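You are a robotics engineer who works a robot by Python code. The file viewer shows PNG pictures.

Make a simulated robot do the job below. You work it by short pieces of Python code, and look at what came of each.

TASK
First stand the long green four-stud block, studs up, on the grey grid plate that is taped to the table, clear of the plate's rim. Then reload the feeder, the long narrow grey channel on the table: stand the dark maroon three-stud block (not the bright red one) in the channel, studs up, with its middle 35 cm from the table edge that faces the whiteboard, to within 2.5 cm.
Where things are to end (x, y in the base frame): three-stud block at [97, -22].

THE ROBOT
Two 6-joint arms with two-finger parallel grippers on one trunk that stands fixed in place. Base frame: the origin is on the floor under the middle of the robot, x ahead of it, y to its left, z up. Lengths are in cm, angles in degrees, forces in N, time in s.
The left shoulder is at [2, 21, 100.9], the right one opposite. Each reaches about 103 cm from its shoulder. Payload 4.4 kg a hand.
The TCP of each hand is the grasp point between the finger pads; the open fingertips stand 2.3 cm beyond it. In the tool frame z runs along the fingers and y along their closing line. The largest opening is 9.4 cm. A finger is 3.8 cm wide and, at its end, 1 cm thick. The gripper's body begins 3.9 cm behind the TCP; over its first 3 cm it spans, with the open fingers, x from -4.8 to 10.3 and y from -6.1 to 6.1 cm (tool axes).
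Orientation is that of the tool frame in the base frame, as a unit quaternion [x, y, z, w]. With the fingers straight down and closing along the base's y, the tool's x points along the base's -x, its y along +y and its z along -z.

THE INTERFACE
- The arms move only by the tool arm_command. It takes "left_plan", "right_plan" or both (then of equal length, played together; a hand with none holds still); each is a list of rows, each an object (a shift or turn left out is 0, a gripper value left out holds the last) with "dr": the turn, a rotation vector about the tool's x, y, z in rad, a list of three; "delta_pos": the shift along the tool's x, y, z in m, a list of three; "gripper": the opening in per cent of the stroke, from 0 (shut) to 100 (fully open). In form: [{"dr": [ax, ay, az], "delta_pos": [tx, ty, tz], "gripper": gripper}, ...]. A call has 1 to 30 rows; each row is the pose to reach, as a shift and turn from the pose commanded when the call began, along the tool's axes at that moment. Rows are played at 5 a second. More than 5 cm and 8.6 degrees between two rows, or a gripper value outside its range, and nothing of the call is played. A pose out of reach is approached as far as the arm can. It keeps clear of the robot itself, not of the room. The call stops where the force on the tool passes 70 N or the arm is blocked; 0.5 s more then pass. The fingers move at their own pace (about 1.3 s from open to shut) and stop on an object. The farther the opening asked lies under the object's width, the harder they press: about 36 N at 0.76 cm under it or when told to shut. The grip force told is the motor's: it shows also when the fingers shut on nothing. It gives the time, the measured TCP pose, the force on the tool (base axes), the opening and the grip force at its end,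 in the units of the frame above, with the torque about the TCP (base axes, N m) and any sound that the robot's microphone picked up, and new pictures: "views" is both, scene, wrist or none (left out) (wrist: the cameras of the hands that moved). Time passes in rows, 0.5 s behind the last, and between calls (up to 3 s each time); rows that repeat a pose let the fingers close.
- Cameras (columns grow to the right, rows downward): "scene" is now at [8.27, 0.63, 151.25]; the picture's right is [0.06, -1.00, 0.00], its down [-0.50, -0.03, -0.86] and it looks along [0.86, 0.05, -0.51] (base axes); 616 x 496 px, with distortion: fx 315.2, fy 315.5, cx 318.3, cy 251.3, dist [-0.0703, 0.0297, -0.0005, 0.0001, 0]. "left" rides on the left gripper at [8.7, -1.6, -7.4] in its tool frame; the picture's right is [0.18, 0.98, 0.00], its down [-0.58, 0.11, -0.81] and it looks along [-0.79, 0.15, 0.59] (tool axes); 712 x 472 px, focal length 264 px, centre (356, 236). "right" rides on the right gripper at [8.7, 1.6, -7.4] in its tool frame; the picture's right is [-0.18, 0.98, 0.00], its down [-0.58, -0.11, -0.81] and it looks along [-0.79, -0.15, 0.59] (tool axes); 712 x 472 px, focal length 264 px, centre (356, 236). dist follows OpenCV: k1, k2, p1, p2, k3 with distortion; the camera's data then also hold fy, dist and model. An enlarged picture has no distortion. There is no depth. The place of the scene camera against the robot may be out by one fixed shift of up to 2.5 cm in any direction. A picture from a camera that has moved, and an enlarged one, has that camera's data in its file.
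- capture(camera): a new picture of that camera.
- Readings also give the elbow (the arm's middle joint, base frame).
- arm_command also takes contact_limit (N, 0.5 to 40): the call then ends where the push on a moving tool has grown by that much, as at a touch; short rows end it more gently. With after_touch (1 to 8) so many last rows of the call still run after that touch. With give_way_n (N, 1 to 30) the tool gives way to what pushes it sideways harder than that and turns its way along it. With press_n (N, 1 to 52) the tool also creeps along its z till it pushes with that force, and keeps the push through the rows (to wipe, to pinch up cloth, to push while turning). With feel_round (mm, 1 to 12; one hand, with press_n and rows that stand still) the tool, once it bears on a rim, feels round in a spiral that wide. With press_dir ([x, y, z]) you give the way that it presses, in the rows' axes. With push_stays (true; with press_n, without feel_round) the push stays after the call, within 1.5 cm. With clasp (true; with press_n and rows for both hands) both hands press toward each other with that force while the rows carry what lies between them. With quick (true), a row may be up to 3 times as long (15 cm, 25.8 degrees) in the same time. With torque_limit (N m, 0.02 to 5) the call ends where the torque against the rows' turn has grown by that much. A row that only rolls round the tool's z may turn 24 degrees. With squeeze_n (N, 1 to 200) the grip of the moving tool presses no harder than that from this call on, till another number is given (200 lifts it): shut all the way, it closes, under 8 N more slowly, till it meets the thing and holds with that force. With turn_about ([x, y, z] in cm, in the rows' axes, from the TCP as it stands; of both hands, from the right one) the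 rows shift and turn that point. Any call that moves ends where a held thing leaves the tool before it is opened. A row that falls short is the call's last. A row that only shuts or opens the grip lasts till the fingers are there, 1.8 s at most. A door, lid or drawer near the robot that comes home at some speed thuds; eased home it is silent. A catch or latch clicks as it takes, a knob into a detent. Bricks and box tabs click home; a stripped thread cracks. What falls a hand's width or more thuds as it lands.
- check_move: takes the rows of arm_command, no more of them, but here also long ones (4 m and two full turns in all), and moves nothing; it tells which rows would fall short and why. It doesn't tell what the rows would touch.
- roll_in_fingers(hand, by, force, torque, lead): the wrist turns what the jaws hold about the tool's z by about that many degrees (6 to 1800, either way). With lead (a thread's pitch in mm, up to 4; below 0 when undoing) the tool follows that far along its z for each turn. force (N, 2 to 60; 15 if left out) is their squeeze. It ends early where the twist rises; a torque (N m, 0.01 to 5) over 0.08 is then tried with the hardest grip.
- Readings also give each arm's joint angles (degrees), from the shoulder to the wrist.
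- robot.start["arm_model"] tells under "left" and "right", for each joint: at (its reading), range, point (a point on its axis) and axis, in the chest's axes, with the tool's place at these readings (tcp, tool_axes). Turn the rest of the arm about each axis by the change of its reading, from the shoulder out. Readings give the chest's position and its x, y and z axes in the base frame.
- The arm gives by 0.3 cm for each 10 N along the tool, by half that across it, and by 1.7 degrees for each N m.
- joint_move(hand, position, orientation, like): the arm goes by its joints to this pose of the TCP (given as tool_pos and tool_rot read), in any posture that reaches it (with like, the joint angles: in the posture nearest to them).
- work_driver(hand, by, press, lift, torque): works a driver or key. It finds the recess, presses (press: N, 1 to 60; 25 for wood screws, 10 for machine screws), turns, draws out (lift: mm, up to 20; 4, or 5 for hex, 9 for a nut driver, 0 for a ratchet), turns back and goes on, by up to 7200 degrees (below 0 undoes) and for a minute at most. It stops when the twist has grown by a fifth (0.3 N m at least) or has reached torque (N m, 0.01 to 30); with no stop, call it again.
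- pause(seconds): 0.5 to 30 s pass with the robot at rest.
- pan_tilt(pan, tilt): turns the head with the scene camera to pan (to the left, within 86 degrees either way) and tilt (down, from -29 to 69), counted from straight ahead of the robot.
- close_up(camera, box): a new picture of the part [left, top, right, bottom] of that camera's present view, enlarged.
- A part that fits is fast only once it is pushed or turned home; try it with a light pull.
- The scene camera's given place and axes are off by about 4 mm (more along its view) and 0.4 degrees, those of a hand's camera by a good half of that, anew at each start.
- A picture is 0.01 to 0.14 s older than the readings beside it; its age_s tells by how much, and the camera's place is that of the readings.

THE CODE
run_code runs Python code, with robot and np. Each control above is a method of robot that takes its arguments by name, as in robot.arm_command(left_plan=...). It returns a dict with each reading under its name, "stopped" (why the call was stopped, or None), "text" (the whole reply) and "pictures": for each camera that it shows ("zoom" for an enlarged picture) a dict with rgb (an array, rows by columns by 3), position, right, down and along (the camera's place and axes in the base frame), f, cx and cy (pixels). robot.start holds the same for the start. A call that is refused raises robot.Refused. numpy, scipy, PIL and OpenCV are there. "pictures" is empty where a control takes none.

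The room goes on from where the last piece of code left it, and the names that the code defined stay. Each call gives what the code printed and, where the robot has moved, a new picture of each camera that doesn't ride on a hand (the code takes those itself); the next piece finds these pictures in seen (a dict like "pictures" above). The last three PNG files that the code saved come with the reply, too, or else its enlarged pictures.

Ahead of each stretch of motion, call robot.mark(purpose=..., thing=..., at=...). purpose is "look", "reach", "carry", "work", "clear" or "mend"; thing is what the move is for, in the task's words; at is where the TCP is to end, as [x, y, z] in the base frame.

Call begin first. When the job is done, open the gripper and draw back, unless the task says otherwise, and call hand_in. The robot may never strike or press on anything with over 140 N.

Request:
begin()

```text
The code runs in /workdir/runs/start0.
t: 0.0
left_tool_pos: [56.42, 27.87, 111.51]
left_tool_rot: [0.0, 1.0, 0.0, 0.0]
left_contact_force: [0.4, 0.9, -0.4]
left_torque: [-0.01, -0.03, -0.02]
left_gripper_width: 9.37
left_grip_force: 0.0
left_joint angles: [-10.2, 19.0, 0.0, 102.9, -22.1, 63.6, 21.1]
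left_elbow: [20.78, 32.7, 142.07]
right_tool_pos: [45.37, -61.33, 102.23]
right_tool_rot: [0.0, 1.0, 0.0, 0.0]
right_contact_force: [0.4, 0.3, -0.1]
right_torque: [0.01, 0.01, 0.03]
right_gripper_width: 9.38
right_grip_force: 0.0
right_joint angles: [28.9, 16.6, 0.0, 102.1, -22.0, 53.3, -16.9]
right_elbow: [17.25, -43.69, 139.25]
chest position: [-0.1, 0.03, 100.85]
chest axes: [[1.0, 0.0, 0.0], [0.0, 1.0, 0.0], [0.0, 0.0, 1.0]]
head pan, tilt: [3.2, 30.4]
at 0 s; pictures: scene
```

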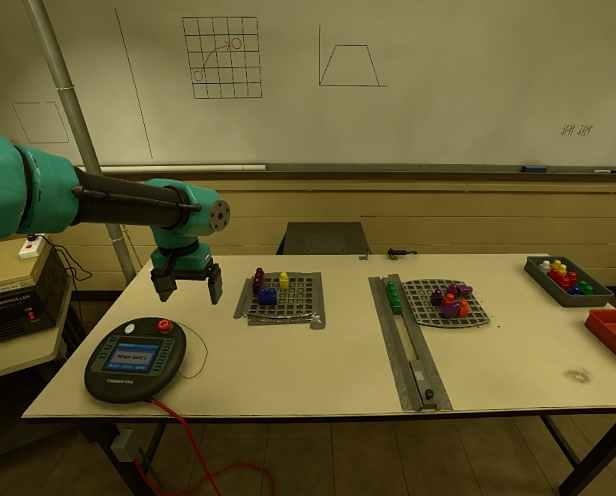

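```python
print(robot.start.keys())
print(robot.start['pictures']['scene'].keys())
for k,v in robot.start['pictures']['scene'].items():
    if k!='rgb': print(k,v)
print(robot.start['arm_model'])
z1=robot.close_up(camera='scene',box=[225,250,335,340])
z2=robot.close_up(camera='scene',box=[360,255,500,365])
z3=robot.close_up(camera='scene',box=[360,330,470,420])
print(z1['text'])
for k,v in z1['pictures']['zoom'].items():
    print(k,v if k!='rgb' else v.shape)
```

```text
dict_keys(['stopped', 'text', 't', 'left_tool_pos', 'left_tool_rot', 'left_contact_force', 'left_torque', 'left_gripper_width', 'left_grip_force', 'left_joint angles', 'left_elbow', 'right_tool_pos', 'right_tool_rot', 'right_contact_force', 'right_torque', 'right_gripper_width', 'right_grip_force', 'right_joint angles', 'right_elbow', 'chest position', 'chest axes', 'head pan, tilt', 'pictures', 'arm_model'])
dict_keys(['position', 'right', 'down', 'along', 'f', 'cx', 'cy', 'fy', 'dist', 'model', 'age_s', 'rgb'])
position [  8.27   0.63 151.25]
right [ 0.0557 -0.9984  0.    ]
down [-0.5049 -0.0281 -0.8627]
along [ 0.8614  0.048  -0.5057]
f 315.2
cx 318.3
cy 251.3
fy 315.5
dist [-0.0703  0.0297 -0.0005  0.0001  0.    ]
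model radial
age_s 0.103
{'left': {'at': [-10.17, 18.99, 0.0, 102.92, -22.14, 63.57, 21.08], 'range': [[-129.0, 129.0], [-84.0, 118.0], [0.0, 0.0], [2.0, 147.0], [-164.0, 164.0], [-115.0, 115.0], [-172.0, 172.0]], 'point': [[2.0, 14.84, -16.77], [2.0, 20.96, 0.0], [6.49, 24.75, 12.74], [20.79, 32.5, 41.44], [32.83, 29.52, 39.56], [56.42, 27.99, 28.35], [56.42, 27.99, 21.35]], 'axis': [[0.0, 0.3429, 0.9394], [0.1766, 0.9246, -0.3375], [0.0, 0.0, 0.0], [0.1766, 0.9246, -0.3375], [-0.8356, 0.3221, 0.4451], [0.3596, 0.9331, -0.0001], [0.0, 0.0001, 1.0]], 'slides': [False, False, False, False, False, False, False], 'tcp': [56.42, 27.99, 10.65], 'tool_axes': [[-1.0, 0.0, 0.0], [0.0, 1.0, -0.0001], [0.0, -0.0001, -1.0]]}, 'right': {'at': [28.87, 16.64, 0.0, 102.1, -21.98, 53.35, -16.87], 'range': [[-129.0, 129.0], [-84.0, 118.0], [0.0, 0.0], [2.0, 147.0], [-164.0, 164.0], [-115.0, 115.0], [-172.0, 172.0]], 'point': [[2.0, -14.84, -16.77], [2.0, -20.96, 0.0], [5.52, -27.39, 11.96], [17.17, -43.78, 38.11], [28.0, -48.67, 34.09], [45.28, -61.29, 19.05], [45.28, -61.29, 12.05]], 'axis': [[0.0, 0.3429, -0.9394], [0.4829, 0.8226, 0.3003], [0.0, 0.0, 0.0], [0.4829, 0.8226, 0.3003], [0.7678, -0.2328, -0.597], [0.2901, 0.957, 0.0], [0.0, 0.0, -1.0]], 'slides': [False, False, False, False, False, False, False], 'tcp': [45.28, -61.29, 1.35], 'tool_axes': [[-1.0, 0.0, 0.0], [0.0, 1.0, 0.0], [0.0, 0.0, -1.0]]}}
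5.50 times; it has an f, cx and cy of its own
position [  8.27   0.63 151.25]
right [ 0.0557 -0.9984  0.    ]
down [-0.5049 -0.0281 -0.8627]
along [ 0.8614  0.048  -0.5057]
f 1733.6
cx 521.3
cy 7.0
age_s 0.103
rgb (500, 616, 3)
at 0 s; pictures: 002_zoom.png, 003_zoom.png, 004_zoom.png
```

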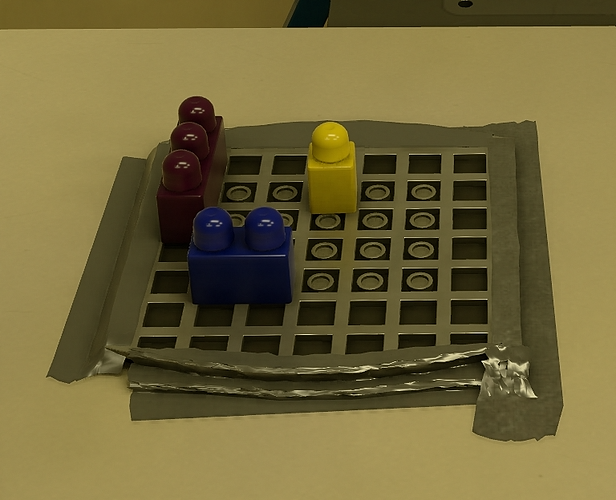

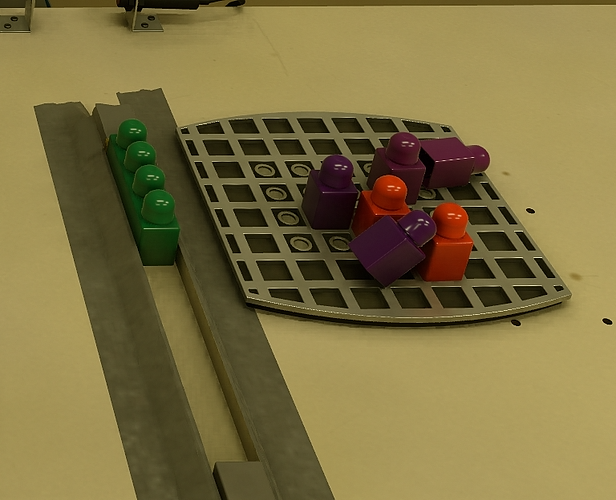

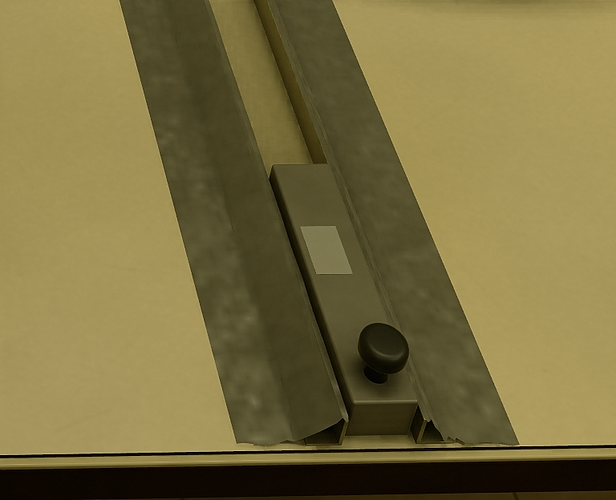

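```python
from PIL import Image
import cv2
def save(p,name,s=1):
    im=Image.fromarray(np.asarray(p['rgb']).astype('uint8'))
    if s!=1: im=im.resize((int(im.width*s),int(im.height*s)),Image.LANCZOS)
    im.save(name)
cl=robot.capture(camera='left'); cr=robot.capture(camera='right')
L0=cl['pictures']['left']; R0=cr['pictures']['right']
save(L0,'l0.png',1.5); save(R0,'r0.png',1.5)
for P in (L0,R0):
    print({k:v for k,v in P.items() if k!='rgb'})
S0=robot.start['pictures']['scene']
def ray(P,u,v):
    fx=P['f']; fy=P.get('fy',fx)
    if 'dist' in P and P['dist'] is not None:
        K=np.array([[fx,0,P['cx']],[0,fy,P['cy']],[0,0,1.]])
        x,y=cv2.undistortPoints(np.array([[[u,v]]],float),K,np.array(P['dist'],float))[0,0]
    else:
        x=(u-P['cx'])/fx; y=(v-P['cy'])/fy
    d=np.array(P['along'])+x*np.array(P['right'])+y*np.array(P['down'])
    return np.array(P['position'],float), d/np.linalg.norm(d)
def onz(P,u,v,z):
    o,d=ray(P,u,v); return o+d*(z-o[2])/d[2]
def proj(P,X):
    X=np.array(X,float)-np.array(P['position'])
    x=X@P['right']/(X@P['along']); y=X@P['down']/(X@P['along'])
    if 'dist' in P:
        k1,k2,p1,p2,k3=P['dist']; r2=x*x+y*y; f=1+k1*r2+k2*r2*r2+k3*r2**3
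        x,y=x*f+2*p1*x*y+p2*(r2+2*x*x), y*f+p1*(r2+2*y*y)+2*p2*x*y
    return np.array([P['cx']+P['f']*x,P['cy']+P.get('fy',P['f'])*y])
def tri(obs):
    A=np.zeros((3,3));b=np.zeros(3);rs=[]
    for P,u,v in obs:
        o,d=ray(P,u,v);M=np.eye(3)-np.outer(d,d);A+=M;b+=M@o;rs.append((M,o))
    X=np.linalg.solve(A,b)
    return X,[float(np.linalg.norm(M@(X-o))) for M,o in rs]
for z in (70,75,80,85):
    print(z,onz(S0,300,255,z),onz(S0,300,415,z),onz(S0,398,313,z))
```

```text
{'position': array([ 47.74,  26.4 , 118.92]), 'right': array([-1.842e-01,  9.829e-01, -1.000e-04]), 'down': array([0.5815, 0.1091, 0.8062]), 'along': array([ 0.7924,  0.1484, -0.5916]), 'f': 264.4, 'cx': 356.0, 'cy': 236.0, 'age_s': 0.102}
{'position': array([ 36.66, -59.65, 109.55]), 'right': array([ 1.849e-01,  9.828e-01, -3.000e-04]), 'down': array([ 0.5808, -0.109 ,  0.8067]), 'along': array([ 0.7928, -0.1493, -0.5909]), 'f': 264.4, 'cx': 356.0, 'cy': 236.0, 'age_s': 0.111}
70 [142.51146088  17.27181998  70.        ] [58.22332452  8.42047451 70.        ] [101.59870371 -24.83757163  70.        ]
75 [134.2504479   16.24770798  75.        ] [55.14927378  7.94106069 75.        ] [ 95.85539887 -23.27033645  75.        ]
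80 [125.98943492  15.22359598  80.        ] [52.07522304  7.46164688 80.        ] [ 90.11209402 -21.70310127  80.        ]
85 [117.72842195  14.19948398  85.        ] [49.0011723   6.98223306 85.        ] [ 84.36878918 -20.13586609  85.        ]
at 0 s; pictures: l0.png, r0.png
```

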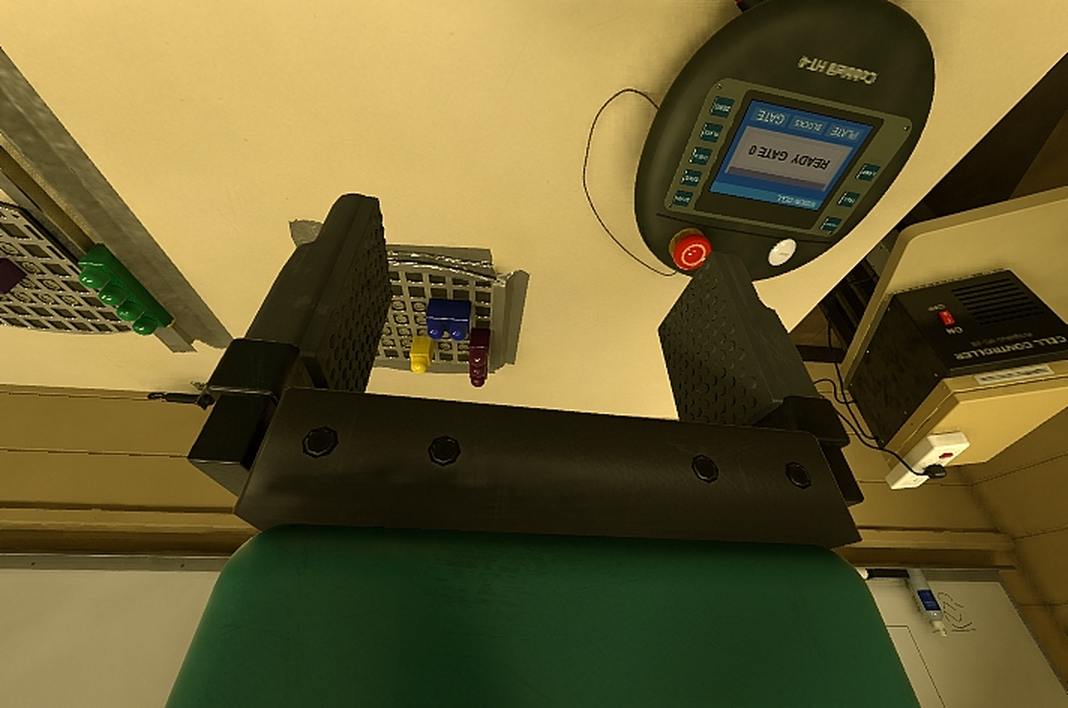

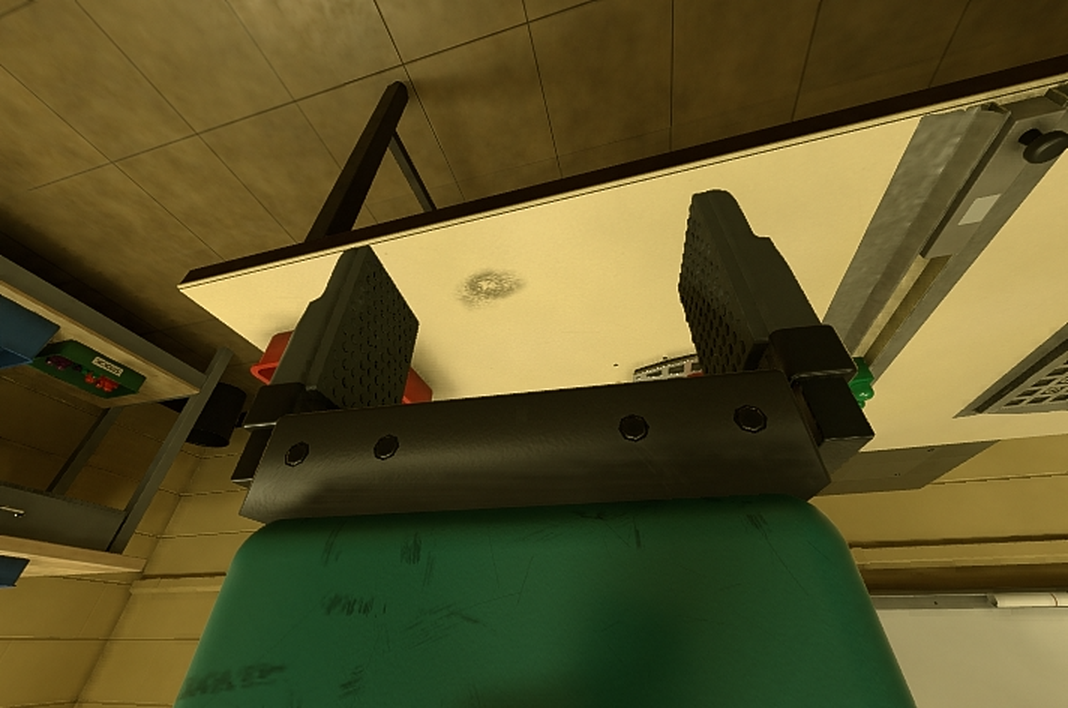

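```python
ZA=z1['pictures']['zoom'];ZB=z2['pictures']['zoom'];ZC=z3['pictures']['zoom']
a=robot.close_up(camera='left',box=[250,160,360,265]);LA=a['pictures']['zoom']
b=robot.close_up(camera='left',box=[30,140,160,245]);LB=b['pictures']['zoom']
c=robot.close_up(camera='right',box=[592,40,712,160]);RC=c['pictures']['zoom']
print(LA['rgb'].shape,LB['rgb'].shape,RC['rgb'].shape)
```

```text
(472, 712, 3) (472, 712, 3) (472, 712, 3)
at 0 s; pictures: 007_zoom.png, 008_zoom.png, 009_zoom.png
```

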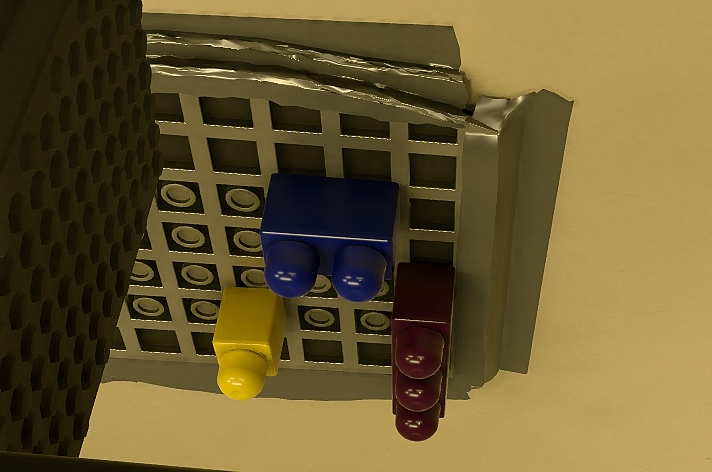

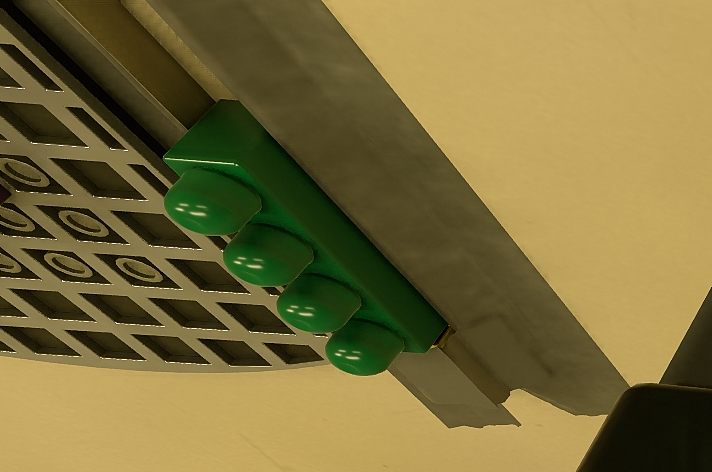

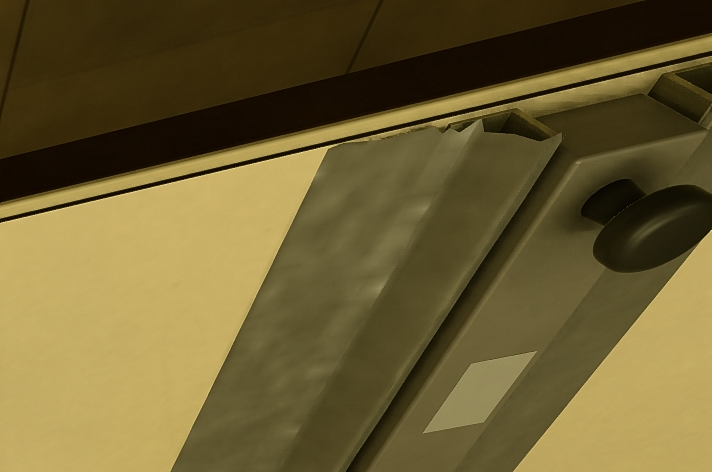

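```python
np.set_printoptions(precision=2,suppress=True)
pairs={'tapeNL':[(ZA,47,377),(LA,573,100)],'tapeFL':[(ZA,123,157),(LA,527,373)],'tapeN':[(ZA,131,420),(LA,454,26)],
'blueBL':[(ZA,193,303),(LA,398,183)],'blueBR':[(ZA,291,302),(LA,272,174)],'blueTL':[(ZA,188,254),(LA,394,240)],'blueTR':[(ZA,289,254),(LA,261,231)],
'gTL':[(ZB,139,229),(LB,238,165)],'gTR':[(ZB,179,228),(LB,164,158)],
'tapeR':[(ZC,519,445),(RC,329,148)],'lab1':[(ZC,301,226),(RC,483,424)],'lab2':[(ZC,335,226),(RC,423,433)],'lab3':[(ZC,352,274),(RC,471,363)],'lab4':[(ZC,316,274),(RC,537,351)],
'm1':[(ZA,181,168),(LA,419,354)],'m2':[(ZA,189,139),(LA,418,390)],'m3':[(ZA,197,113),(LA,416,421)],
'g1':[(ZB,158,204),(LB,197,206)],'g2':[(ZB,149,178),(LB,253,258)],'g3':[(ZB,140,155),(LB,305,306)],'g4':[(ZB,132,132),(LB,353,349)]}
for k,v in pairs.items(): print(k,*tri(v))
a=robot.close_up(camera='scene',box=[240,258,300,312]);ZD=a['pictures']['zoom']
a=robot.close_up(camera='scene',box=[365,268,425,322]);ZE=a['pictures']['zoom']
a=robot.close_up(camera='scene',box=[516,245,616,345]);ZF=a['pictures']['zoom']
```

```text
tapeNL [80.11 31.67 83.48] [0.532499299988946, 0.5324992999889133]
tapeFL [104.35  33.56  80.68] [1.0571419778100866, 1.057141977810117]
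tapeN [78.64 26.69 81.88] [0.534340033002041, 0.5343400330020383]
blueBL [87.92 25.13 82.21] [0.7865299381900959, 0.7865299381901169]
blueBR [89.41 19.45 81.28] [0.8013407105726541, 0.8013407105726544]
blueTL [88.73 25.3  85.1 ] [0.9425359275310585, 0.9425359275310959]
blueTR [90.11 19.44 84.3 ] [0.9129958827873015, 0.9129958827873008]
gTL [ 90.1  -19.52  81.91] [0.6983708225027742, 0.6983708225027567]
gTR [ 90.73 -22.77  81.55] [0.7608836859853906, 0.7608836859854016]
tapeR [ 57.15 -31.61  75.57] [0.600211811018637, 0.6002118110186383]
lab1 [ 66.98 -22.96  78.16] [0.6303024024279951, 0.6303024024280037]
lab2 [ 67.09 -24.73  78.11] [0.6520337378369135, 0.6520337378368997]
lab3 [ 64.23 -24.96  78.09] [0.6427121864708055, 0.6427121864708055]
lab4 [ 64.11 -23.14  78.12] [0.6431202339847525, 0.6431202339847546]
m1 [96.22 27.16 85.87] [1.0230765865634266, 1.0230765865634424]
m2 [99.83 27.41 85.59] [1.035744833058335, 1.0357448330583274]
m3 [103.2   27.58  85.36] [1.0480312119165793, 1.048031211916573]
g1 [ 91.49 -21.06  83.26] [0.7616328119596764, 0.7616328119596727]
g2 [ 94.59 -20.84  83.29] [0.8395883641666088, 0.8395883641666391]
g3 [ 97.69 -20.61  83.24] [0.8306426697484096, 0.830642669748431]
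g4 [100.91 -20.44  83.15] [0.8857149359968154, 0.8857149359968344]
at 0 s; pictures: 010_zoom.png, 011_zoom.png, 012_zoom.png
```

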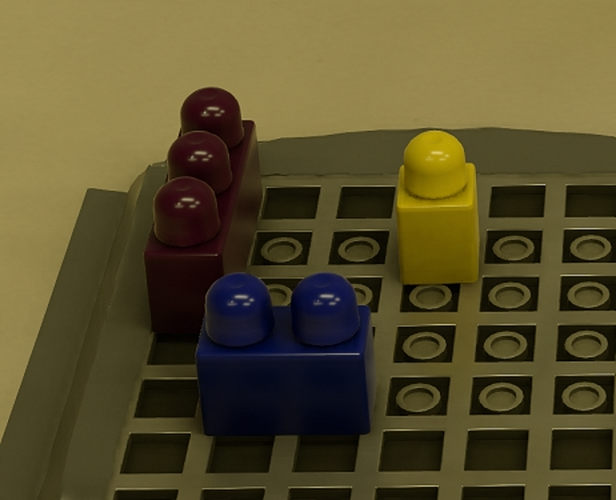

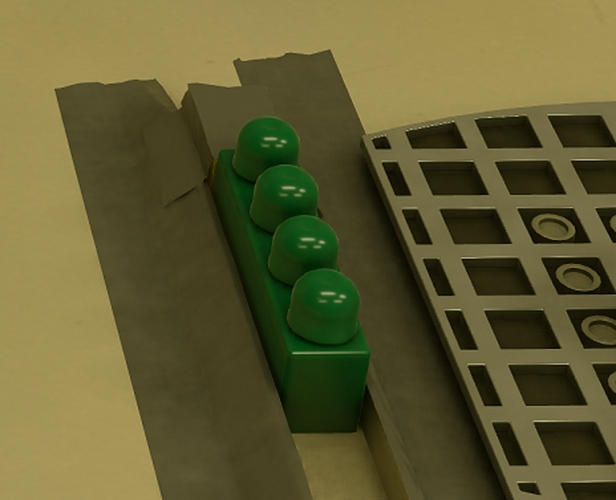

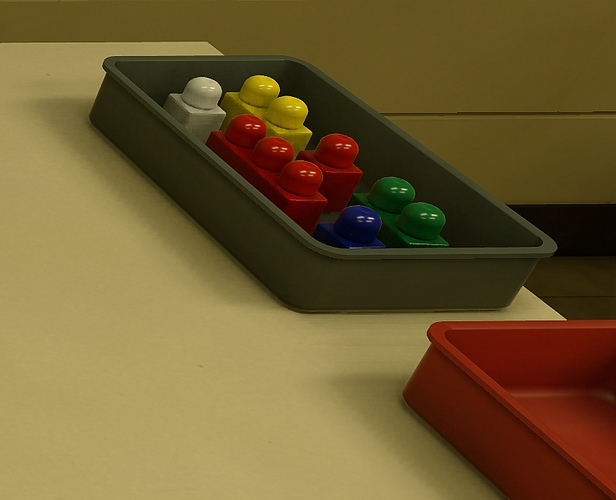

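```python
a=robot.close_up(camera='right',box=[560,150,712,290]);RD=a['pictures']['zoom']
a=robot.close_up(camera='left',box=[440,40,620,190]);LC=a['pictures']['zoom']
a=robot.close_up(camera='scene',box=[85,310,205,405]);ZG=a['pictures']['zoom']
```

```text
at 0 s; pictures: 013_zoom.png, 014_zoom.png, 015_zoom.png
```

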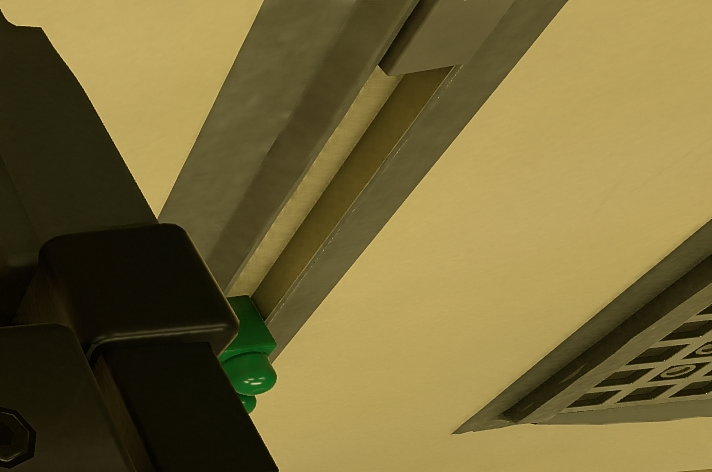

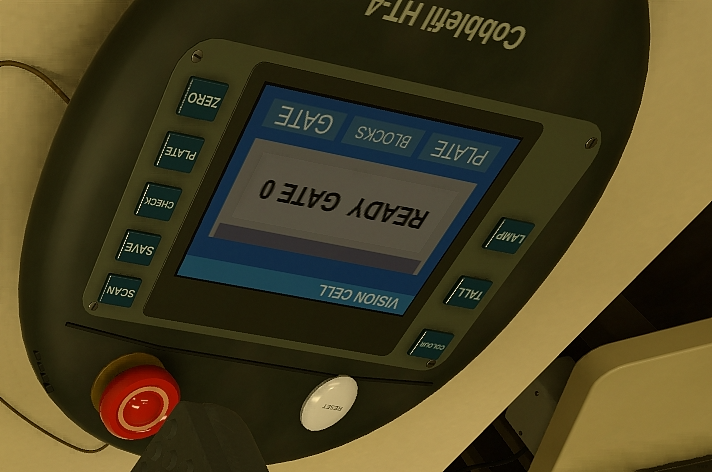

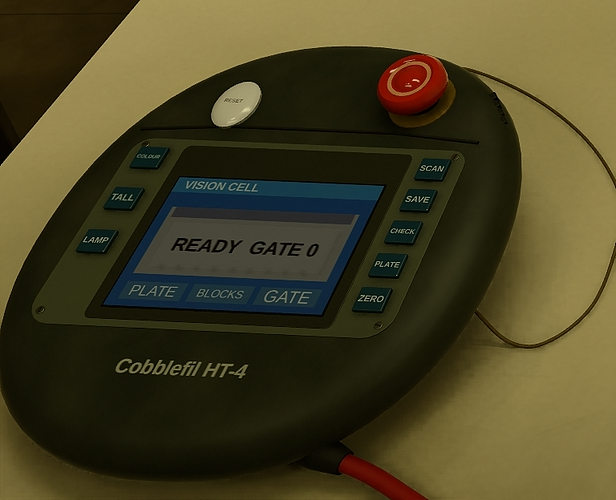

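```python
a=robot.close_up(camera='left',box=[90,135,240,285]);LD=a['pictures']['zoom']
a=robot.close_up(camera='scene',box=[300,235,420,335]);ZH=a['pictures']['zoom']
a=robot.close_up(camera='right',box=[390,205,490,275]);RE=a['pictures']['zoom']
```

```text
at 0 s; pictures: 016_zoom.png, 017_zoom.png, 018_zoom.png
```

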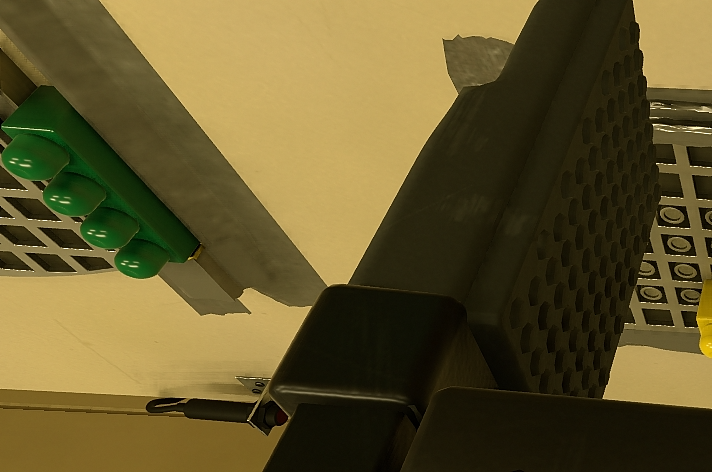

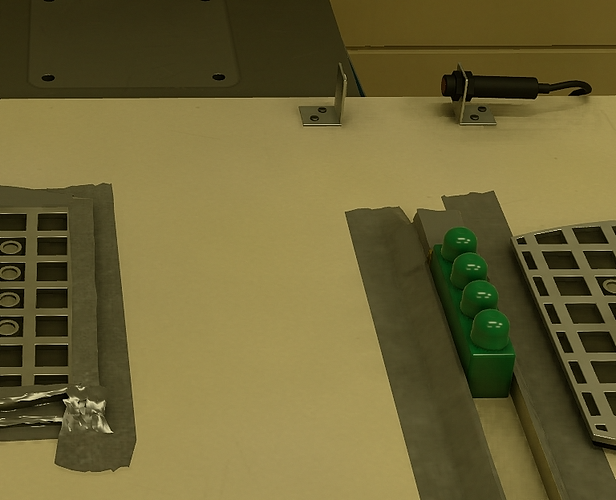

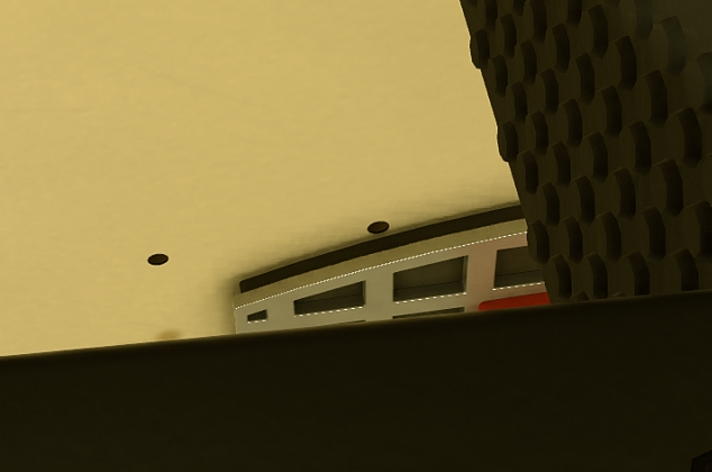

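```python
from scipy.optimize import least_squares
from scipy.spatial.transform import Rotation as Rot
for P in (S0,ZA,ZB,ZC,ZD,ZE,ZF,ZG,ZH): P['cam']='s'
for P in (L0,LA,LB,LC,LD): P['cam']='l'
for P in (R0,RC,RD,RE): P['cam']='r'
pairs.update({
'scr1':[(ZG,175,177),(LC,403,315)],'scr2':[(ZG,384,185),(LC,176,275)],'scr3':[(ZG,322,315),(LC,265,84)],'scr4':[(ZG,104,305),(LC,521,139)],
'sc1':[(ZG,40,310),(LC,591,143)],'sc2':[(ZG,378,325),(LC,197,56)],'sc3':[(ZG,454,157),(LC,93,306)],
'hole1':[(ZB,516,322.5),(RE,378,227.5)],'hole2':[(ZB,607,321.5),(RE,158,259.5)],
'tapeFR':[(ZA,536,121),(RD,452,433),(ZH,111,183)],
'tapeNR':[(ZA,555,436),(LD,443,39),(ZH,130,467)],
'chTR':[(ZE,330,50),(LB,448,428)],'chTR2':[(ZE,234,60),(LB,521,425)],
})
pairs['gTL'].append((RD,276,344)); pairs['gTL'].append((ZE,290,353)); pairs['gTR'].append((ZE,369,351))
pairs['g1'].append((RD,254,377))
table=['tapeNL','tapeFL','tapeN','tapeR','hole1','hole2','tapeFR','tapeNR','chTR']
def corr(P,c):
    Q=dict(P); t,r=c[P['cam']]
    B=np.array([P['right'],P['down'],P['along']]).T
    Q['position']=np.array(P['position'])+(t if P['cam']=='s' else B@t)
    B2=B@Rot.from_rotvec(r).as_matrix()
    Q['right'],Q['down'],Q['along']=B2.T
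    return Q
def BA(pairs,table):
    names=list(pairs)
    def unpack(x):
        return {'s':(x[0:3],x[3:6]),'l':(x[6:9],x[9:12]),'r':(x[12:15],x[15:18])},x[18],x[19:].reshape(-1,3)
    def res(x):
        c,zt,X=unpack(x); r=[]
        r+=list(c['s'][0]/1.5)+list(c['s'][1]/np.radians(.4))
        for k in 'lr': r+=list(c[k][0]/.25)+list(c[k][1]/np.radians(.25))
        cache={}
        for n,p in zip(names,X):
            for P,u,v in pairs[n]:
                if id(P) not in cache: cache[id(P)]=corr(P,c)
                s=max(0.7,P['f']*0.0009)*(3 if (n[0] in 'gm' and n[1].isdigit()) else 1)
                r+=list((proj(cache[id(P)],p)-[u,v])/s)
            if n in table: r.append((p[2]-zt)/.05)
        return np.array(r)
    x0=np.r_[np.zeros(18),76,np.concatenate([tri(pairs[n])[0] for n in names])]
    s=least_squares(res,x0,loss='soft_l1',x_scale='jac')
    c,zt,X=unpack(s.x)
    cov=np.linalg.inv(s.jac.T@s.jac); sd=np.sqrt(np.diag(cov))
    print('cost',s.cost,'n',len(s.fun),'zt',zt,sd[18])
    for k in c: print(k,c[k][0],np.degrees(c[k][1]))
    for i,(n,p) in enumerate(zip(names,X)): print(n,p,sd[19+3*i:22+3*i],[ (proj(corr(P,c),p)-[u,v]).round(1).tolist() for P,u,v in pairs[n]])
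    return c,zt,dict(zip(names,X))
C,ZT,PT=BA(pairs,table)
```

```text
cost 10.377604987990605 n 175 zt 75.74272762515034 0.30068807645008294
s [-0.12 -0.48 -1.41] [-0.28  0.18 -0.24]
l [-0.01  0.04  0.13] [-0.1   0.23  0.17]
r [-0.02 -0.01 -0.15] [-0.15  0.12 -0.06]
tapeNL [86.55 33.32 75.74] [0.44 0.37 0.3 ] [[-0.1, -0.1], [-0.0, -0.0]]
tapeFL [109.76  34.52  75.74] [0.64 0.44 0.31] [[-0.1, -0.7], [-0.0, -0.3]]
tapeN [83.18 27.26 75.74] [0.41 0.33 0.3 ] [[-0.3, 0.3], [-0.1, 0.1]]
blueBL [92.47 25.43 77.02] [0.56 0.34 0.43] [[-0.0, 0.0], [-0.0, 0.0]]
blueBR [92.96 19.21 77.01] [0.52 0.32 0.39] [[0.0, -0.1], [0.0, -0.0]]
blueTL [92.97 25.56 80.4 ] [0.56 0.34 0.41] [[-0.2, 2.3], [-0.1, 0.5]]
blueTR [93.35 19.19 80.49] [0.52 0.31 0.37] [[-0.1, 1.3], [-0.1, 0.4]]
gTL [ 91.66 -21.17  79.49] [0.45 0.25 0.29] [[4.0, -0.4], [0.5, -0.8], [0.2, 0.4], [0.4, -0.4]]
gTR [ 91.89 -24.06  79.47] [0.48 0.26 0.31] [[0.2, 0.4], [-0.1, 0.4], [-0.6, 1.1]]
tapeR [ 56.31 -31.92  75.75] [0.28 0.23 0.3 ] [[-0.4, -0.4], [-0.1, -0.2]]
lab1 [ 65.88 -23.46  78.42] [0.31 0.23 0.29] [[0.1, -0.6], [-0.0, -0.2]]
lab2 [ 65.98 -25.2   78.36] [0.31 0.23 0.29] [[-0.0, 0.1], [0.0, 0.0]]
lab3 [ 63.2  -25.41  78.32] [0.3  0.23 0.29] [[-0.0, 0.2], [0.0, 0.0]]
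lab4 [ 63.07 -23.61  78.35] [0.3  0.23 0.29] [[-0.0, 0.2], [0.0, 0.0]]
m1 [100.05  27.43  82.03] [1.39 0.4  0.98] [[0.0, 0.2], [-0.0, 0.1]]
m2 [103.35  27.63  82.11] [1.48 0.41 0.99] [[-0.1, -0.6], [-0.0, -0.2]]
m3 [106.4   27.75  82.21] [1.56 0.42 0.99] [[-0.2, -1.1], [-0.0, -0.4]]
g1 [ 92.89 -22.55  81.02] [0.46 0.26 0.3 ] [[2.6, 0.5], [0.5, -0.2], [0.3, 0.4]]
g2 [ 95.77 -22.04  81.26] [0.65 0.46 0.45] [[-0.0, 1.2], [-0.1, 0.5]]
g3 [ 98.94 -21.79  81.23] [0.69 0.48 0.46] [[-0.0, 0.5], [-0.0, 0.2]]
g4 [102.22 -21.6   81.12] [0.74 0.49 0.48] [[0.0, 1.1], [-0.0, 0.5]]
scr1 [66.23 59.76 82.95] [0.41 0.57 0.54] [[1.5, 1.3], [0.3, 0.3]]
scr2 [66.1  47.38 83.36] [0.38 0.42 0.48] [[0.4, 0.1], [0.1, 0.0]]
scr3 [58.56 47.31 81.87] [0.31 0.38 0.4 ] [[-0.1, -0.0], [-0.0, -0.0]]
scr4 [58.4  59.12 82.06] [0.33 0.47 0.42] [[-1.3, -1.0], [-0.2, -0.2]]
sc1 [58.07 62.46 81.78] [0.34 0.47 0.39] [[-0.4, -0.4], [-0.1, -0.1]]
sc2 [58.17 44.09 81.81] [0.31 0.36 0.39] [[-0.1, -0.0], [-0.0, -0.0]]
sc3 [68.17 44.21 83.61] [0.4  0.41 0.5 ] [[0.9, -0.0], [0.2, 0.0]]
hole1 [ 86.8  -49.39  75.74] [0.45 0.28 0.3 ] [[-0.0, 0.1], [-0.0, 0.0]]
hole2 [ 87.37 -56.5   75.74] [0.47 0.31 0.31] [[0.2, -0.2], [0.2, -0.0]]
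tapeFR [116.22   4.68  75.75] [0.66 0.33 0.31] [[-0.7, -0.3], [-0.1, -0.1], [0.2, 0.3]]
tapeNR [83.48  1.93 75.73] [0.4  0.25 0.3 ] [[0.0, -0.6], [-0.2, -0.1], [-1.0, -0.1]]
chTR [117.23 -27.19  75.74] [0.67 0.32 0.31] [[-0.7, -1.2], [-0.1, -0.2]]
chTR2 [116.24 -22.8   75.65] [0.71 0.33 0.38] [[-0.0, -0.5], [0.0, -0.1]]
at 0 s; pictures: none, as the robot has not moved
```

```python
def ortho(P,z,x0,x1,y0,y1,s=20,grid=5):
    Q=corr(P,C)
    xs=np.arange(x1,x0,-1/s); ys=np.arange(y1,y0,-1/s)
    Xg,Yg=np.meshgrid(xs,ys,indexing='ij')
    D=np.stack([Xg,Yg,np.full_like(Xg,z)],-1)-Q['position']
    x=D@Q['right']/(D@Q['along']); y=D@Q['down']/(D@Q['along'])
    if 'dist' in Q:
        k1,k2,p1,p2,k3=Q['dist']; r2=x*x+y*y; f=1+k1*r2+k2*r2*r2
        x,y=x*f+2*p1*x*y+p2*(r2+2*x*x), y*f+p1*(r2+2*y*y)+2*p2*x*y
    im=cv2.remap(np.asarray(P['rgb']).astype('uint8'),(Q['cx']+Q['f']*x).astype('float32'),(Q['cy']+Q.get('fy',Q['f'])*y).astype('float32'),cv2.INTER_CUBIC)
    im=np.clip(255*(im/255.)**0.7,0,255).astype('uint8').copy()
    for gx in range(int(np.ceil(x0/grid)*grid),int(x1)+1,grid):
        r=int((x1-gx)*s); cv2.line(im,(0,r),(im.shape[1],r),(0,255,255),1); cv2.putText(im,str(gx),(2,r-2),0,.4,(255,255,255),1)
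    for gy in range(int(np.ceil(y0/grid)*grid),int(y1)+1,grid):
        r=int((y1-gy)*s); cv2.line(im,(r,0),(r,im.shape[0]),(0,255,255),1); cv2.putText(im,str(gy),(r+2,12),0,.4,(255,255,255),1)
    return im
Image.fromarray(ortho(ZA,77.0,80,120,0,36)).save('o1.png')
Image.fromarray(ortho(ZB,77.7,70,120,-55,-12)).save('o2.png')
cZE=corr(ZE,C);cZD=corr(ZD,C);cZH=corr(ZH,C);cZA=corr(ZA,C);cS0=corr(S0,C);cZB=corr(ZB,C);cZC=corr(ZC,C)
print('green top',[onz(cZE,u,v,79.48) for u,v in [(290,353),(369,351),(220,151)]], onz(cZE,357,431,75.74))
print('maroon bottom',[onz(cZD,u,v,77.0) for u,v in [(152,332),(263,190)]],'top',[onz(cZD,u,v,80.65) for u,v in [(145,254),(225,254),(255,121)]])
print('far edge',[onz(cZH,u,v,ZT) for u,v in [(0,98),(300,97),(600,96)]],onz(cZA,0,28,ZT))
print('near edge',[onz(cZC,u,v,ZT) for u,v in [(0,455),(610,449)]])
print('pusher',[onz(cZC,u,v,78.35) for u,v in [(272,165),(326,164),(353,402),(418,401)]])
```

```text
green top [array([ 91.66, -21.15,  79.48]), array([ 91.95, -24.1 ,  79.48]), array([104.06, -20.18,  79.48])] [ 91.76 -24.14  75.74]
maroon bottom [array([98.48, 28.89, 77.  ]), array([108.36,  26.42,  77.  ])] top [array([98.78, 28.87, 80.65]), array([98.97, 25.73, 80.65]), array([108.25,  26.43,  80.65])]
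far edge [array([129.34,  15.47,  75.74]), array([131.26, -11.91,  75.74]), array([133.2 , -39.44,  75.74])] [126.87  49.07  75.74]
near edge [array([54.41, -7.71, 75.74]), array([ 56.36, -36.11,  75.74])]
pusher [array([ 69.71, -22.74,  78.35]), array([ 69.94, -25.62,  78.35]), array([ 56.28, -23.82,  78.35]), array([ 56.51, -26.83,  78.35])]
at 0 s; pictures: o1.png, o2.png
```

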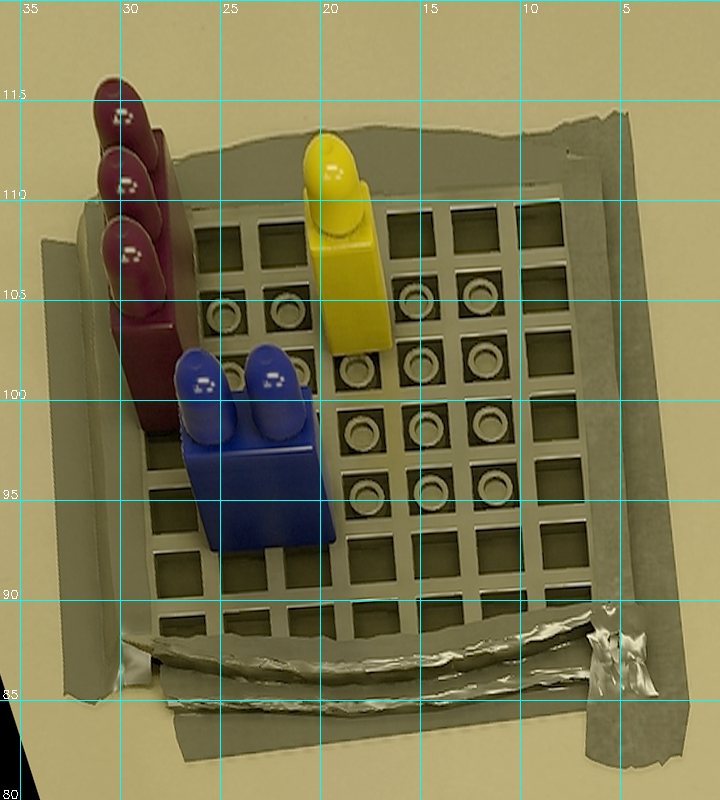

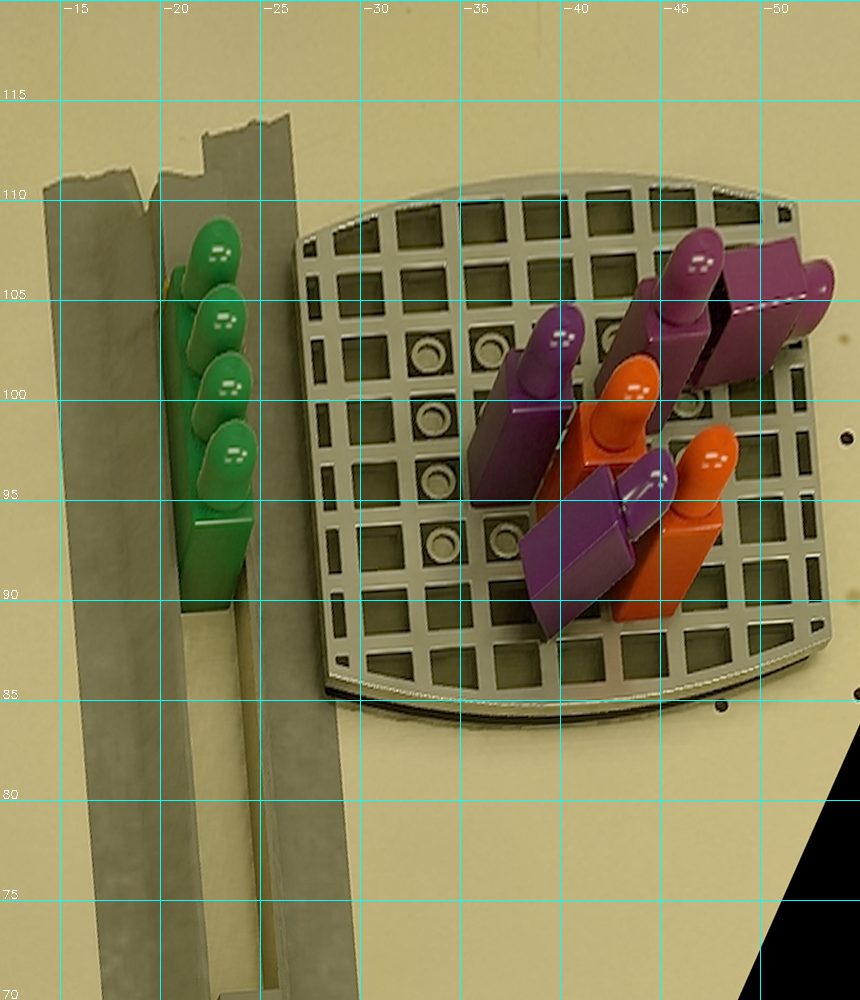

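```python
AM=robot.start['arm_model']; CH=np.array(robot.start['chest position'])
def fk(h,q,allpts=False):
    m=AM[h]; R=np.eye(3); t=np.zeros(3); pts=[]
    for i in range(7):
        p=np.array(m['point'][i]); ax=np.array(m['axis'][i]); pts.append(R@p+t+[0,0,100.87])
        if np.linalg.norm(ax)<.5: continue
        Ri=Rot.from_rotvec(ax/np.linalg.norm(ax)*np.radians(q[i]-m['at'][i])).as_matrix()
        t=R@(p-Ri@p)+t; R=R@Ri
    P=R@np.array(m['tcp'])+t+[0,0,100.87]; Rt=R@np.array(m['tool_axes']).T
    return (P,Rt,pts) if allpts else (P,Rt)
IDX=[0,1,3,4,5,6]
def ik(h,P,R,q0):
    rg=np.array(AM[h]['range'])[IDX]
    def f(x):
        q=np.zeros(7);q[IDX]=x; p,r=fk(h,q)
        return np.r_[p-P,30*Rot.from_matrix(r@R.T).as_rotvec()]
    s=least_squares(f,np.clip(np.array(q0,float)[IDX],rg[:,0]+.01,rg[:,1]-.01),bounds=(rg[:,0],rg[:,1]),max_nfev=80)
    q=np.zeros(7);q[IDX]=s.x
    return q,np.linalg.norm(s.fun)
def ori(yaw,tilt,up=False):
    R=Rot.from_euler('z',yaw,degrees=True)*Rot.from_euler('y',-tilt,degrees=True)*Rot.from_quat([0,1,0,0])
    if up: R=R*Rot.from_euler('z',180,degrees=True)
    return R.as_matrix()
def allik(h,P,R):
    out=[]
    for w in [(0,30,0),(0,30,160),(0,30,-160),(150,-30,0),(-150,-30,0),(90,-30,-90),(-90,-30,90),(0,-30,0)]:
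        q,e=ik(h,P,R,[0,60,0,50,*w])
        if e<.05 and not any(np.abs(q-o).max()<2 for o in out): out.append(q)
    return out
for name,h,P,yaw in [('g mid','right',[98,-22.15,79.5],4),('g 2nd','right',[96,-22.3,79.5],4),('g near','right',[94,-22.45,79.5],4),('pl 96','right',[96,12,80.8],4),('pl 94','right',[94,12,80.8],4),('pl 92','right',[92,12,80.8],4),('mar 100','left',[100,27.4,80.8],4),('mar 101.5','left',[101.5,27.5,80.8],4),('L chan','left',[91,-22.6,79.5],4)]:
    for tilt in (30,40,50,60,70):
        print(name,tilt,'dn',[q.round().tolist() for q in allik(h,np.array(P),ori(yaw,tilt))][:1],'up',[q.round().tolist() for q in allik(h,np.array(P),ori(yaw,tilt,True))])
a=robot.close_up(camera='scene',box=[125,200,255,315])
```

```text
g mid 30 dn [] up []
g mid 40 dn [] up []
g mid 50 dn [[3.0, 78.0, 0.0, 50.0, -84.0, 7.0, 64.0]] up [[3.0, 78.0, 0.0, 50.0, -84.0, 7.0, -116.0]]
g mid 60 dn [] up []
g mid 70 dn [[0.0, 80.0, 0.0, 42.0, 13.0, -12.0, -33.0]] up [[9.0, 80.0, 0.0, 37.0, 142.0, 9.0, 14.0], [0.0, 80.0, 0.0, 42.0, 13.0, -12.0, 147.0]]
g 2nd 30 dn [] up []
g 2nd 40 dn [[-1.0, 78.0, 0.0, 43.0, -38.0, 22.0, 20.0]] up [[-1.0, 78.0, 0.0, 43.0, -38.0, 22.0, -160.0]]
g 2nd 50 dn [[7.0, 75.0, 0.0, 57.0, -122.0, 5.0, 100.0]] up [[7.0, 75.0, 0.0, 57.0, -122.0, 5.0, -80.0]]
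g 2nd 60 dn [] up []
g 2nd 70 dn [[0.0, 77.0, 0.0, 51.0, 9.0, -18.0, -29.0]] up [[10.0, 77.0, 0.0, 48.0, 156.0, 16.0, -0.0], [0.0, 77.0, 0.0, 51.0, 9.0, -18.0, 151.0]]
g near 30 dn [[-1.0, 79.0, 0.0, 38.0, -28.0, 36.0, 11.0]] up [[7.0, 81.0, 0.0, 25.0, 163.0, -43.0, -8.0], [-1.0, 79.0, 0.0, 38.0, -28.0, 36.0, -169.0]]
g near 40 dn [[1.0, 73.0, 0.0, 57.0, -55.0, 15.0, 37.0]] up [[8.0, 75.0, 0.0, 40.0, 161.0, -23.0, -5.0], [1.0, 73.0, 0.0, 57.0, -55.0, 15.0, -143.0]]
g near 50 dn [[8.0, 72.0, 0.0, 61.0, -143.0, 6.0, 120.0]] up [[9.0, 73.0, 0.0, 48.0, 159.0, -8.0, -2.0], [8.0, 72.0, 0.0, 61.0, -143.0, 6.0, -60.0]]
g near 60 dn [[6.0, 73.0, 0.0, 46.0, 104.0, -1.0, -126.0]] up [[6.0, 73.0, 0.0, 46.0, 104.0, -1.0, 54.0], [10.0, 73.0, 0.0, 54.0, 164.0, 8.0, -8.0]]
g near 70 dn [[1.0, 74.0, 0.0, 59.0, 7.0, -23.0, -27.0]] up [[11.0, 74.0, 0.0, 56.0, 160.0, 21.0, -5.0], [1.0, 74.0, 0.0, 59.0, 7.0, -23.0, 153.0]]
pl 96 30 dn [] up []
pl 96 40 dn [] up []
pl 96 50 dn [] up []
pl 96 60 dn [[-18.0, 99.0, 0.0, 22.0, -88.0, 23.0, 79.0]] up [[-18.0, 99.0, 0.0, 22.0, -88.0, 23.0, -101.0]]
pl 96 70 dn [[-15.0, 96.0, 0.0, 31.0, -132.0, 23.0, 120.0]] up [[-17.0, 108.0, 0.0, 6.0, -100.0, 20.0, -94.0], [-15.0, 96.0, 0.0, 31.0, -132.0, 23.0, -60.0]]
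pl 94 30 dn [] up []
pl 94 40 dn [] up []
pl 94 50 dn [[-20.0, 93.0, 0.0, 32.0, -73.0, 27.0, 67.0]] up [[-20.0, 93.0, 0.0, 32.0, -73.0, 27.0, -113.0]]
pl 94 60 dn [[-16.0, 96.0, 0.0, 12.0, 123.0, -25.0, -137.0]] up [[-16.0, 96.0, 0.0, 12.0, 123.0, -25.0, 43.0], [-17.0, 90.0, 0.0, 43.0, -117.0, 24.0, -71.0]]
pl 94 70 dn [[-19.0, 94.0, 0.0, 19.0, 87.0, -21.0, -101.0]] up [[-19.0, 94.0, 0.0, 19.0, 87.0, -21.0, 79.0], [-14.0, 90.0, 0.0, 43.0, -142.0, 28.0, -49.0]]
pl 92 30 dn [] up []
pl 92 40 dn [[-23.0, 95.0, 0.0, 22.0, -47.0, 38.0, 43.0]] up [[-23.0, 95.0, 0.0, 22.0, -47.0, 38.0, -137.0]]
pl 92 50 dn [[-19.0, 86.0, 0.0, 48.0, -93.0, 24.0, 89.0]] up [[-16.0, 91.0, 0.0, 19.0, 133.0, -31.0, 36.0], [-19.0, 86.0, 0.0, 48.0, -93.0, 24.0, -91.0]]
pl 92 60 dn [[-18.0, 89.0, 0.0, 27.0, 106.0, -23.0, -117.0]] up [[-18.0, 89.0, 0.0, 27.0, 106.0, -23.0, 63.0], [-16.0, 86.0, 0.0, 52.0, -127.0, 26.0, -61.0]]
pl 92 70 dn [[-21.0, 89.0, 0.0, 31.0, 70.0, -24.0, -81.0]] up [[-21.0, 89.0, 0.0, 31.0, 70.0, -24.0, 99.0], [-14.0, 87.0, 0.0, 52.0, -147.0, 32.0, -44.0]]
mar 100 30 dn [] up []
mar 100 40 dn [] up []
mar 100 50 dn [[2.0, 87.0, 0.0, 23.0, -41.0, 22.0, 24.0]] up [[2.0, 87.0, 0.0, 23.0, -41.0, 22.0, -156.0]]
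mar 100 60 dn [[10.0, 81.0, 0.0, 41.0, -137.0, 7.0, 117.0]] up [[11.0, 85.0, 0.0, 22.0, 160.0, -11.0, -1.0], [10.0, 81.0, 0.0, 41.0, -137.0, 7.0, -63.0]]
mar 100 70 dn [[9.0, 84.0, 0.0, 23.0, 122.0, -2.0, -143.0]] up [[9.0, 84.0, 0.0, 23.0, 122.0, -2.0, 37.0]]
mar 101.5 30 dn [] up []
mar 101.5 40 dn [] up []
mar 101.5 50 dn [] up []
mar 101.5 60 dn [[3.0, 94.0, 0.0, 13.0, -45.0, 15.0, 27.0]] up [[3.0, 94.0, 0.0, 13.0, -45.0, 15.0, -153.0], [7.0, 85.0, 0.0, 33.0, -106.0, 7.0, -93.0]]
mar 101.5 70 dn [] up []
L chan 30 dn [] up []
L chan 40 dn [] up []
L chan 50 dn [] up []
L chan 60 dn [] up []
L chan 70 dn [] up []
at 0 s; pictures: 019_zoom.png
```

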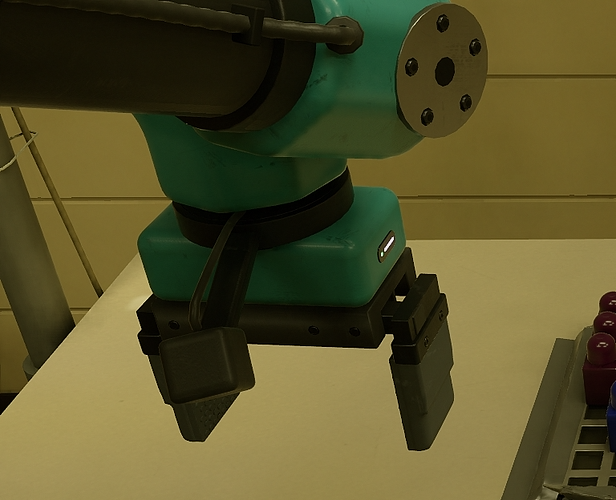

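```python
a=robot.close_up(camera='scene',box=[165,232,245,310]);ZI=a['pictures']['zoom'];ZI['cam']='s'
def bright(P,name,s=1.6,g=.5):
    im=np.clip(255*(np.asarray(P['rgb'])/255.)**g,0,255).astype('uint8')
    Image.fromarray(cv2.resize(im,None,fx=s,fy=s,interpolation=cv2.INTER_CUBIC)).save(name)
bright(ZI,'zi.png',2)
PL0=np.array(robot.start['left_tool_pos']);RL0=Rot.from_quat(robot.start['left_tool_rot']).as_matrix()
def toolplane(P,Pt,Rt,y,x0=-7,x1=12,z0=-14,z1=4,s=40,g=.5):
    Q=corr(P,C)
    zs=np.arange(z0,z1,1/s); xs=np.arange(x0,x1,1/s)
    Zg,Xg=np.meshgrid(zs,xs,indexing='ij')
    D=np.stack([Xg,np.full_like(Xg,y),Zg],-1)@Rt.T+Pt-Q['position']
    w=D@Q['along']; w=np.where(w>.1,w,np.nan)
    u=Q['cx']+Q['f']*(D@Q['right'])/w; v=Q['cy']+Q['f']*(D@Q['down'])/w
    im=cv2.remap(np.asarray(P['rgb']).astype('uint8'),np.nan_to_num(u,nan=-9).astype('float32'),np.nan_to_num(v,nan=-9).astype('float32'),cv2.INTER_CUBIC)
    im=np.clip(255*(im/255.)**g,0,255).astype('uint8').copy()
    for gz in range(z0,z1+1):
        r=int((gz-z0)*s); cv2.line(im,(0,r),(im.shape[1],r),(0,160,160),1); cv2.putText(im,str(gz),(2,r-2),0,.4,(255,255,255),1)
    for gx in range(x0,x1+1):
        r=int((gx-x0)*s); cv2.line(im,(r,0),(r,im.shape[0]),(0,160,160),1); cv2.putText(im,str(gx),(r+2,12),0,.4,(255,255,255),1)
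    return im
Image.fromarray(toolplane(L0,PL0,RL0,4.69,-5,6,-7,4,60)).save('f1.png')
Image.fromarray(toolplane(ZI,PL0,RL0,-5.3)).save('f2.png')
for nm,b,t in [('Lwall',(340,443),(346,421)),('Rwall',(416,442),(421,418))]:
    B=onz(cZC,*b,ZT); o,d=ray(cZC,*t); print(nm,B,o+d*(B[0]-o[0])/d[0])
```

```text
Lwall [ 55.92 -23.6   75.74] [ 55.92 -23.58  77.44]
Rwall [ 56.18 -27.16  75.74] [ 56.18 -27.03  77.59]
at 0 s; pictures: zi.png, f1.png, f2.png
```

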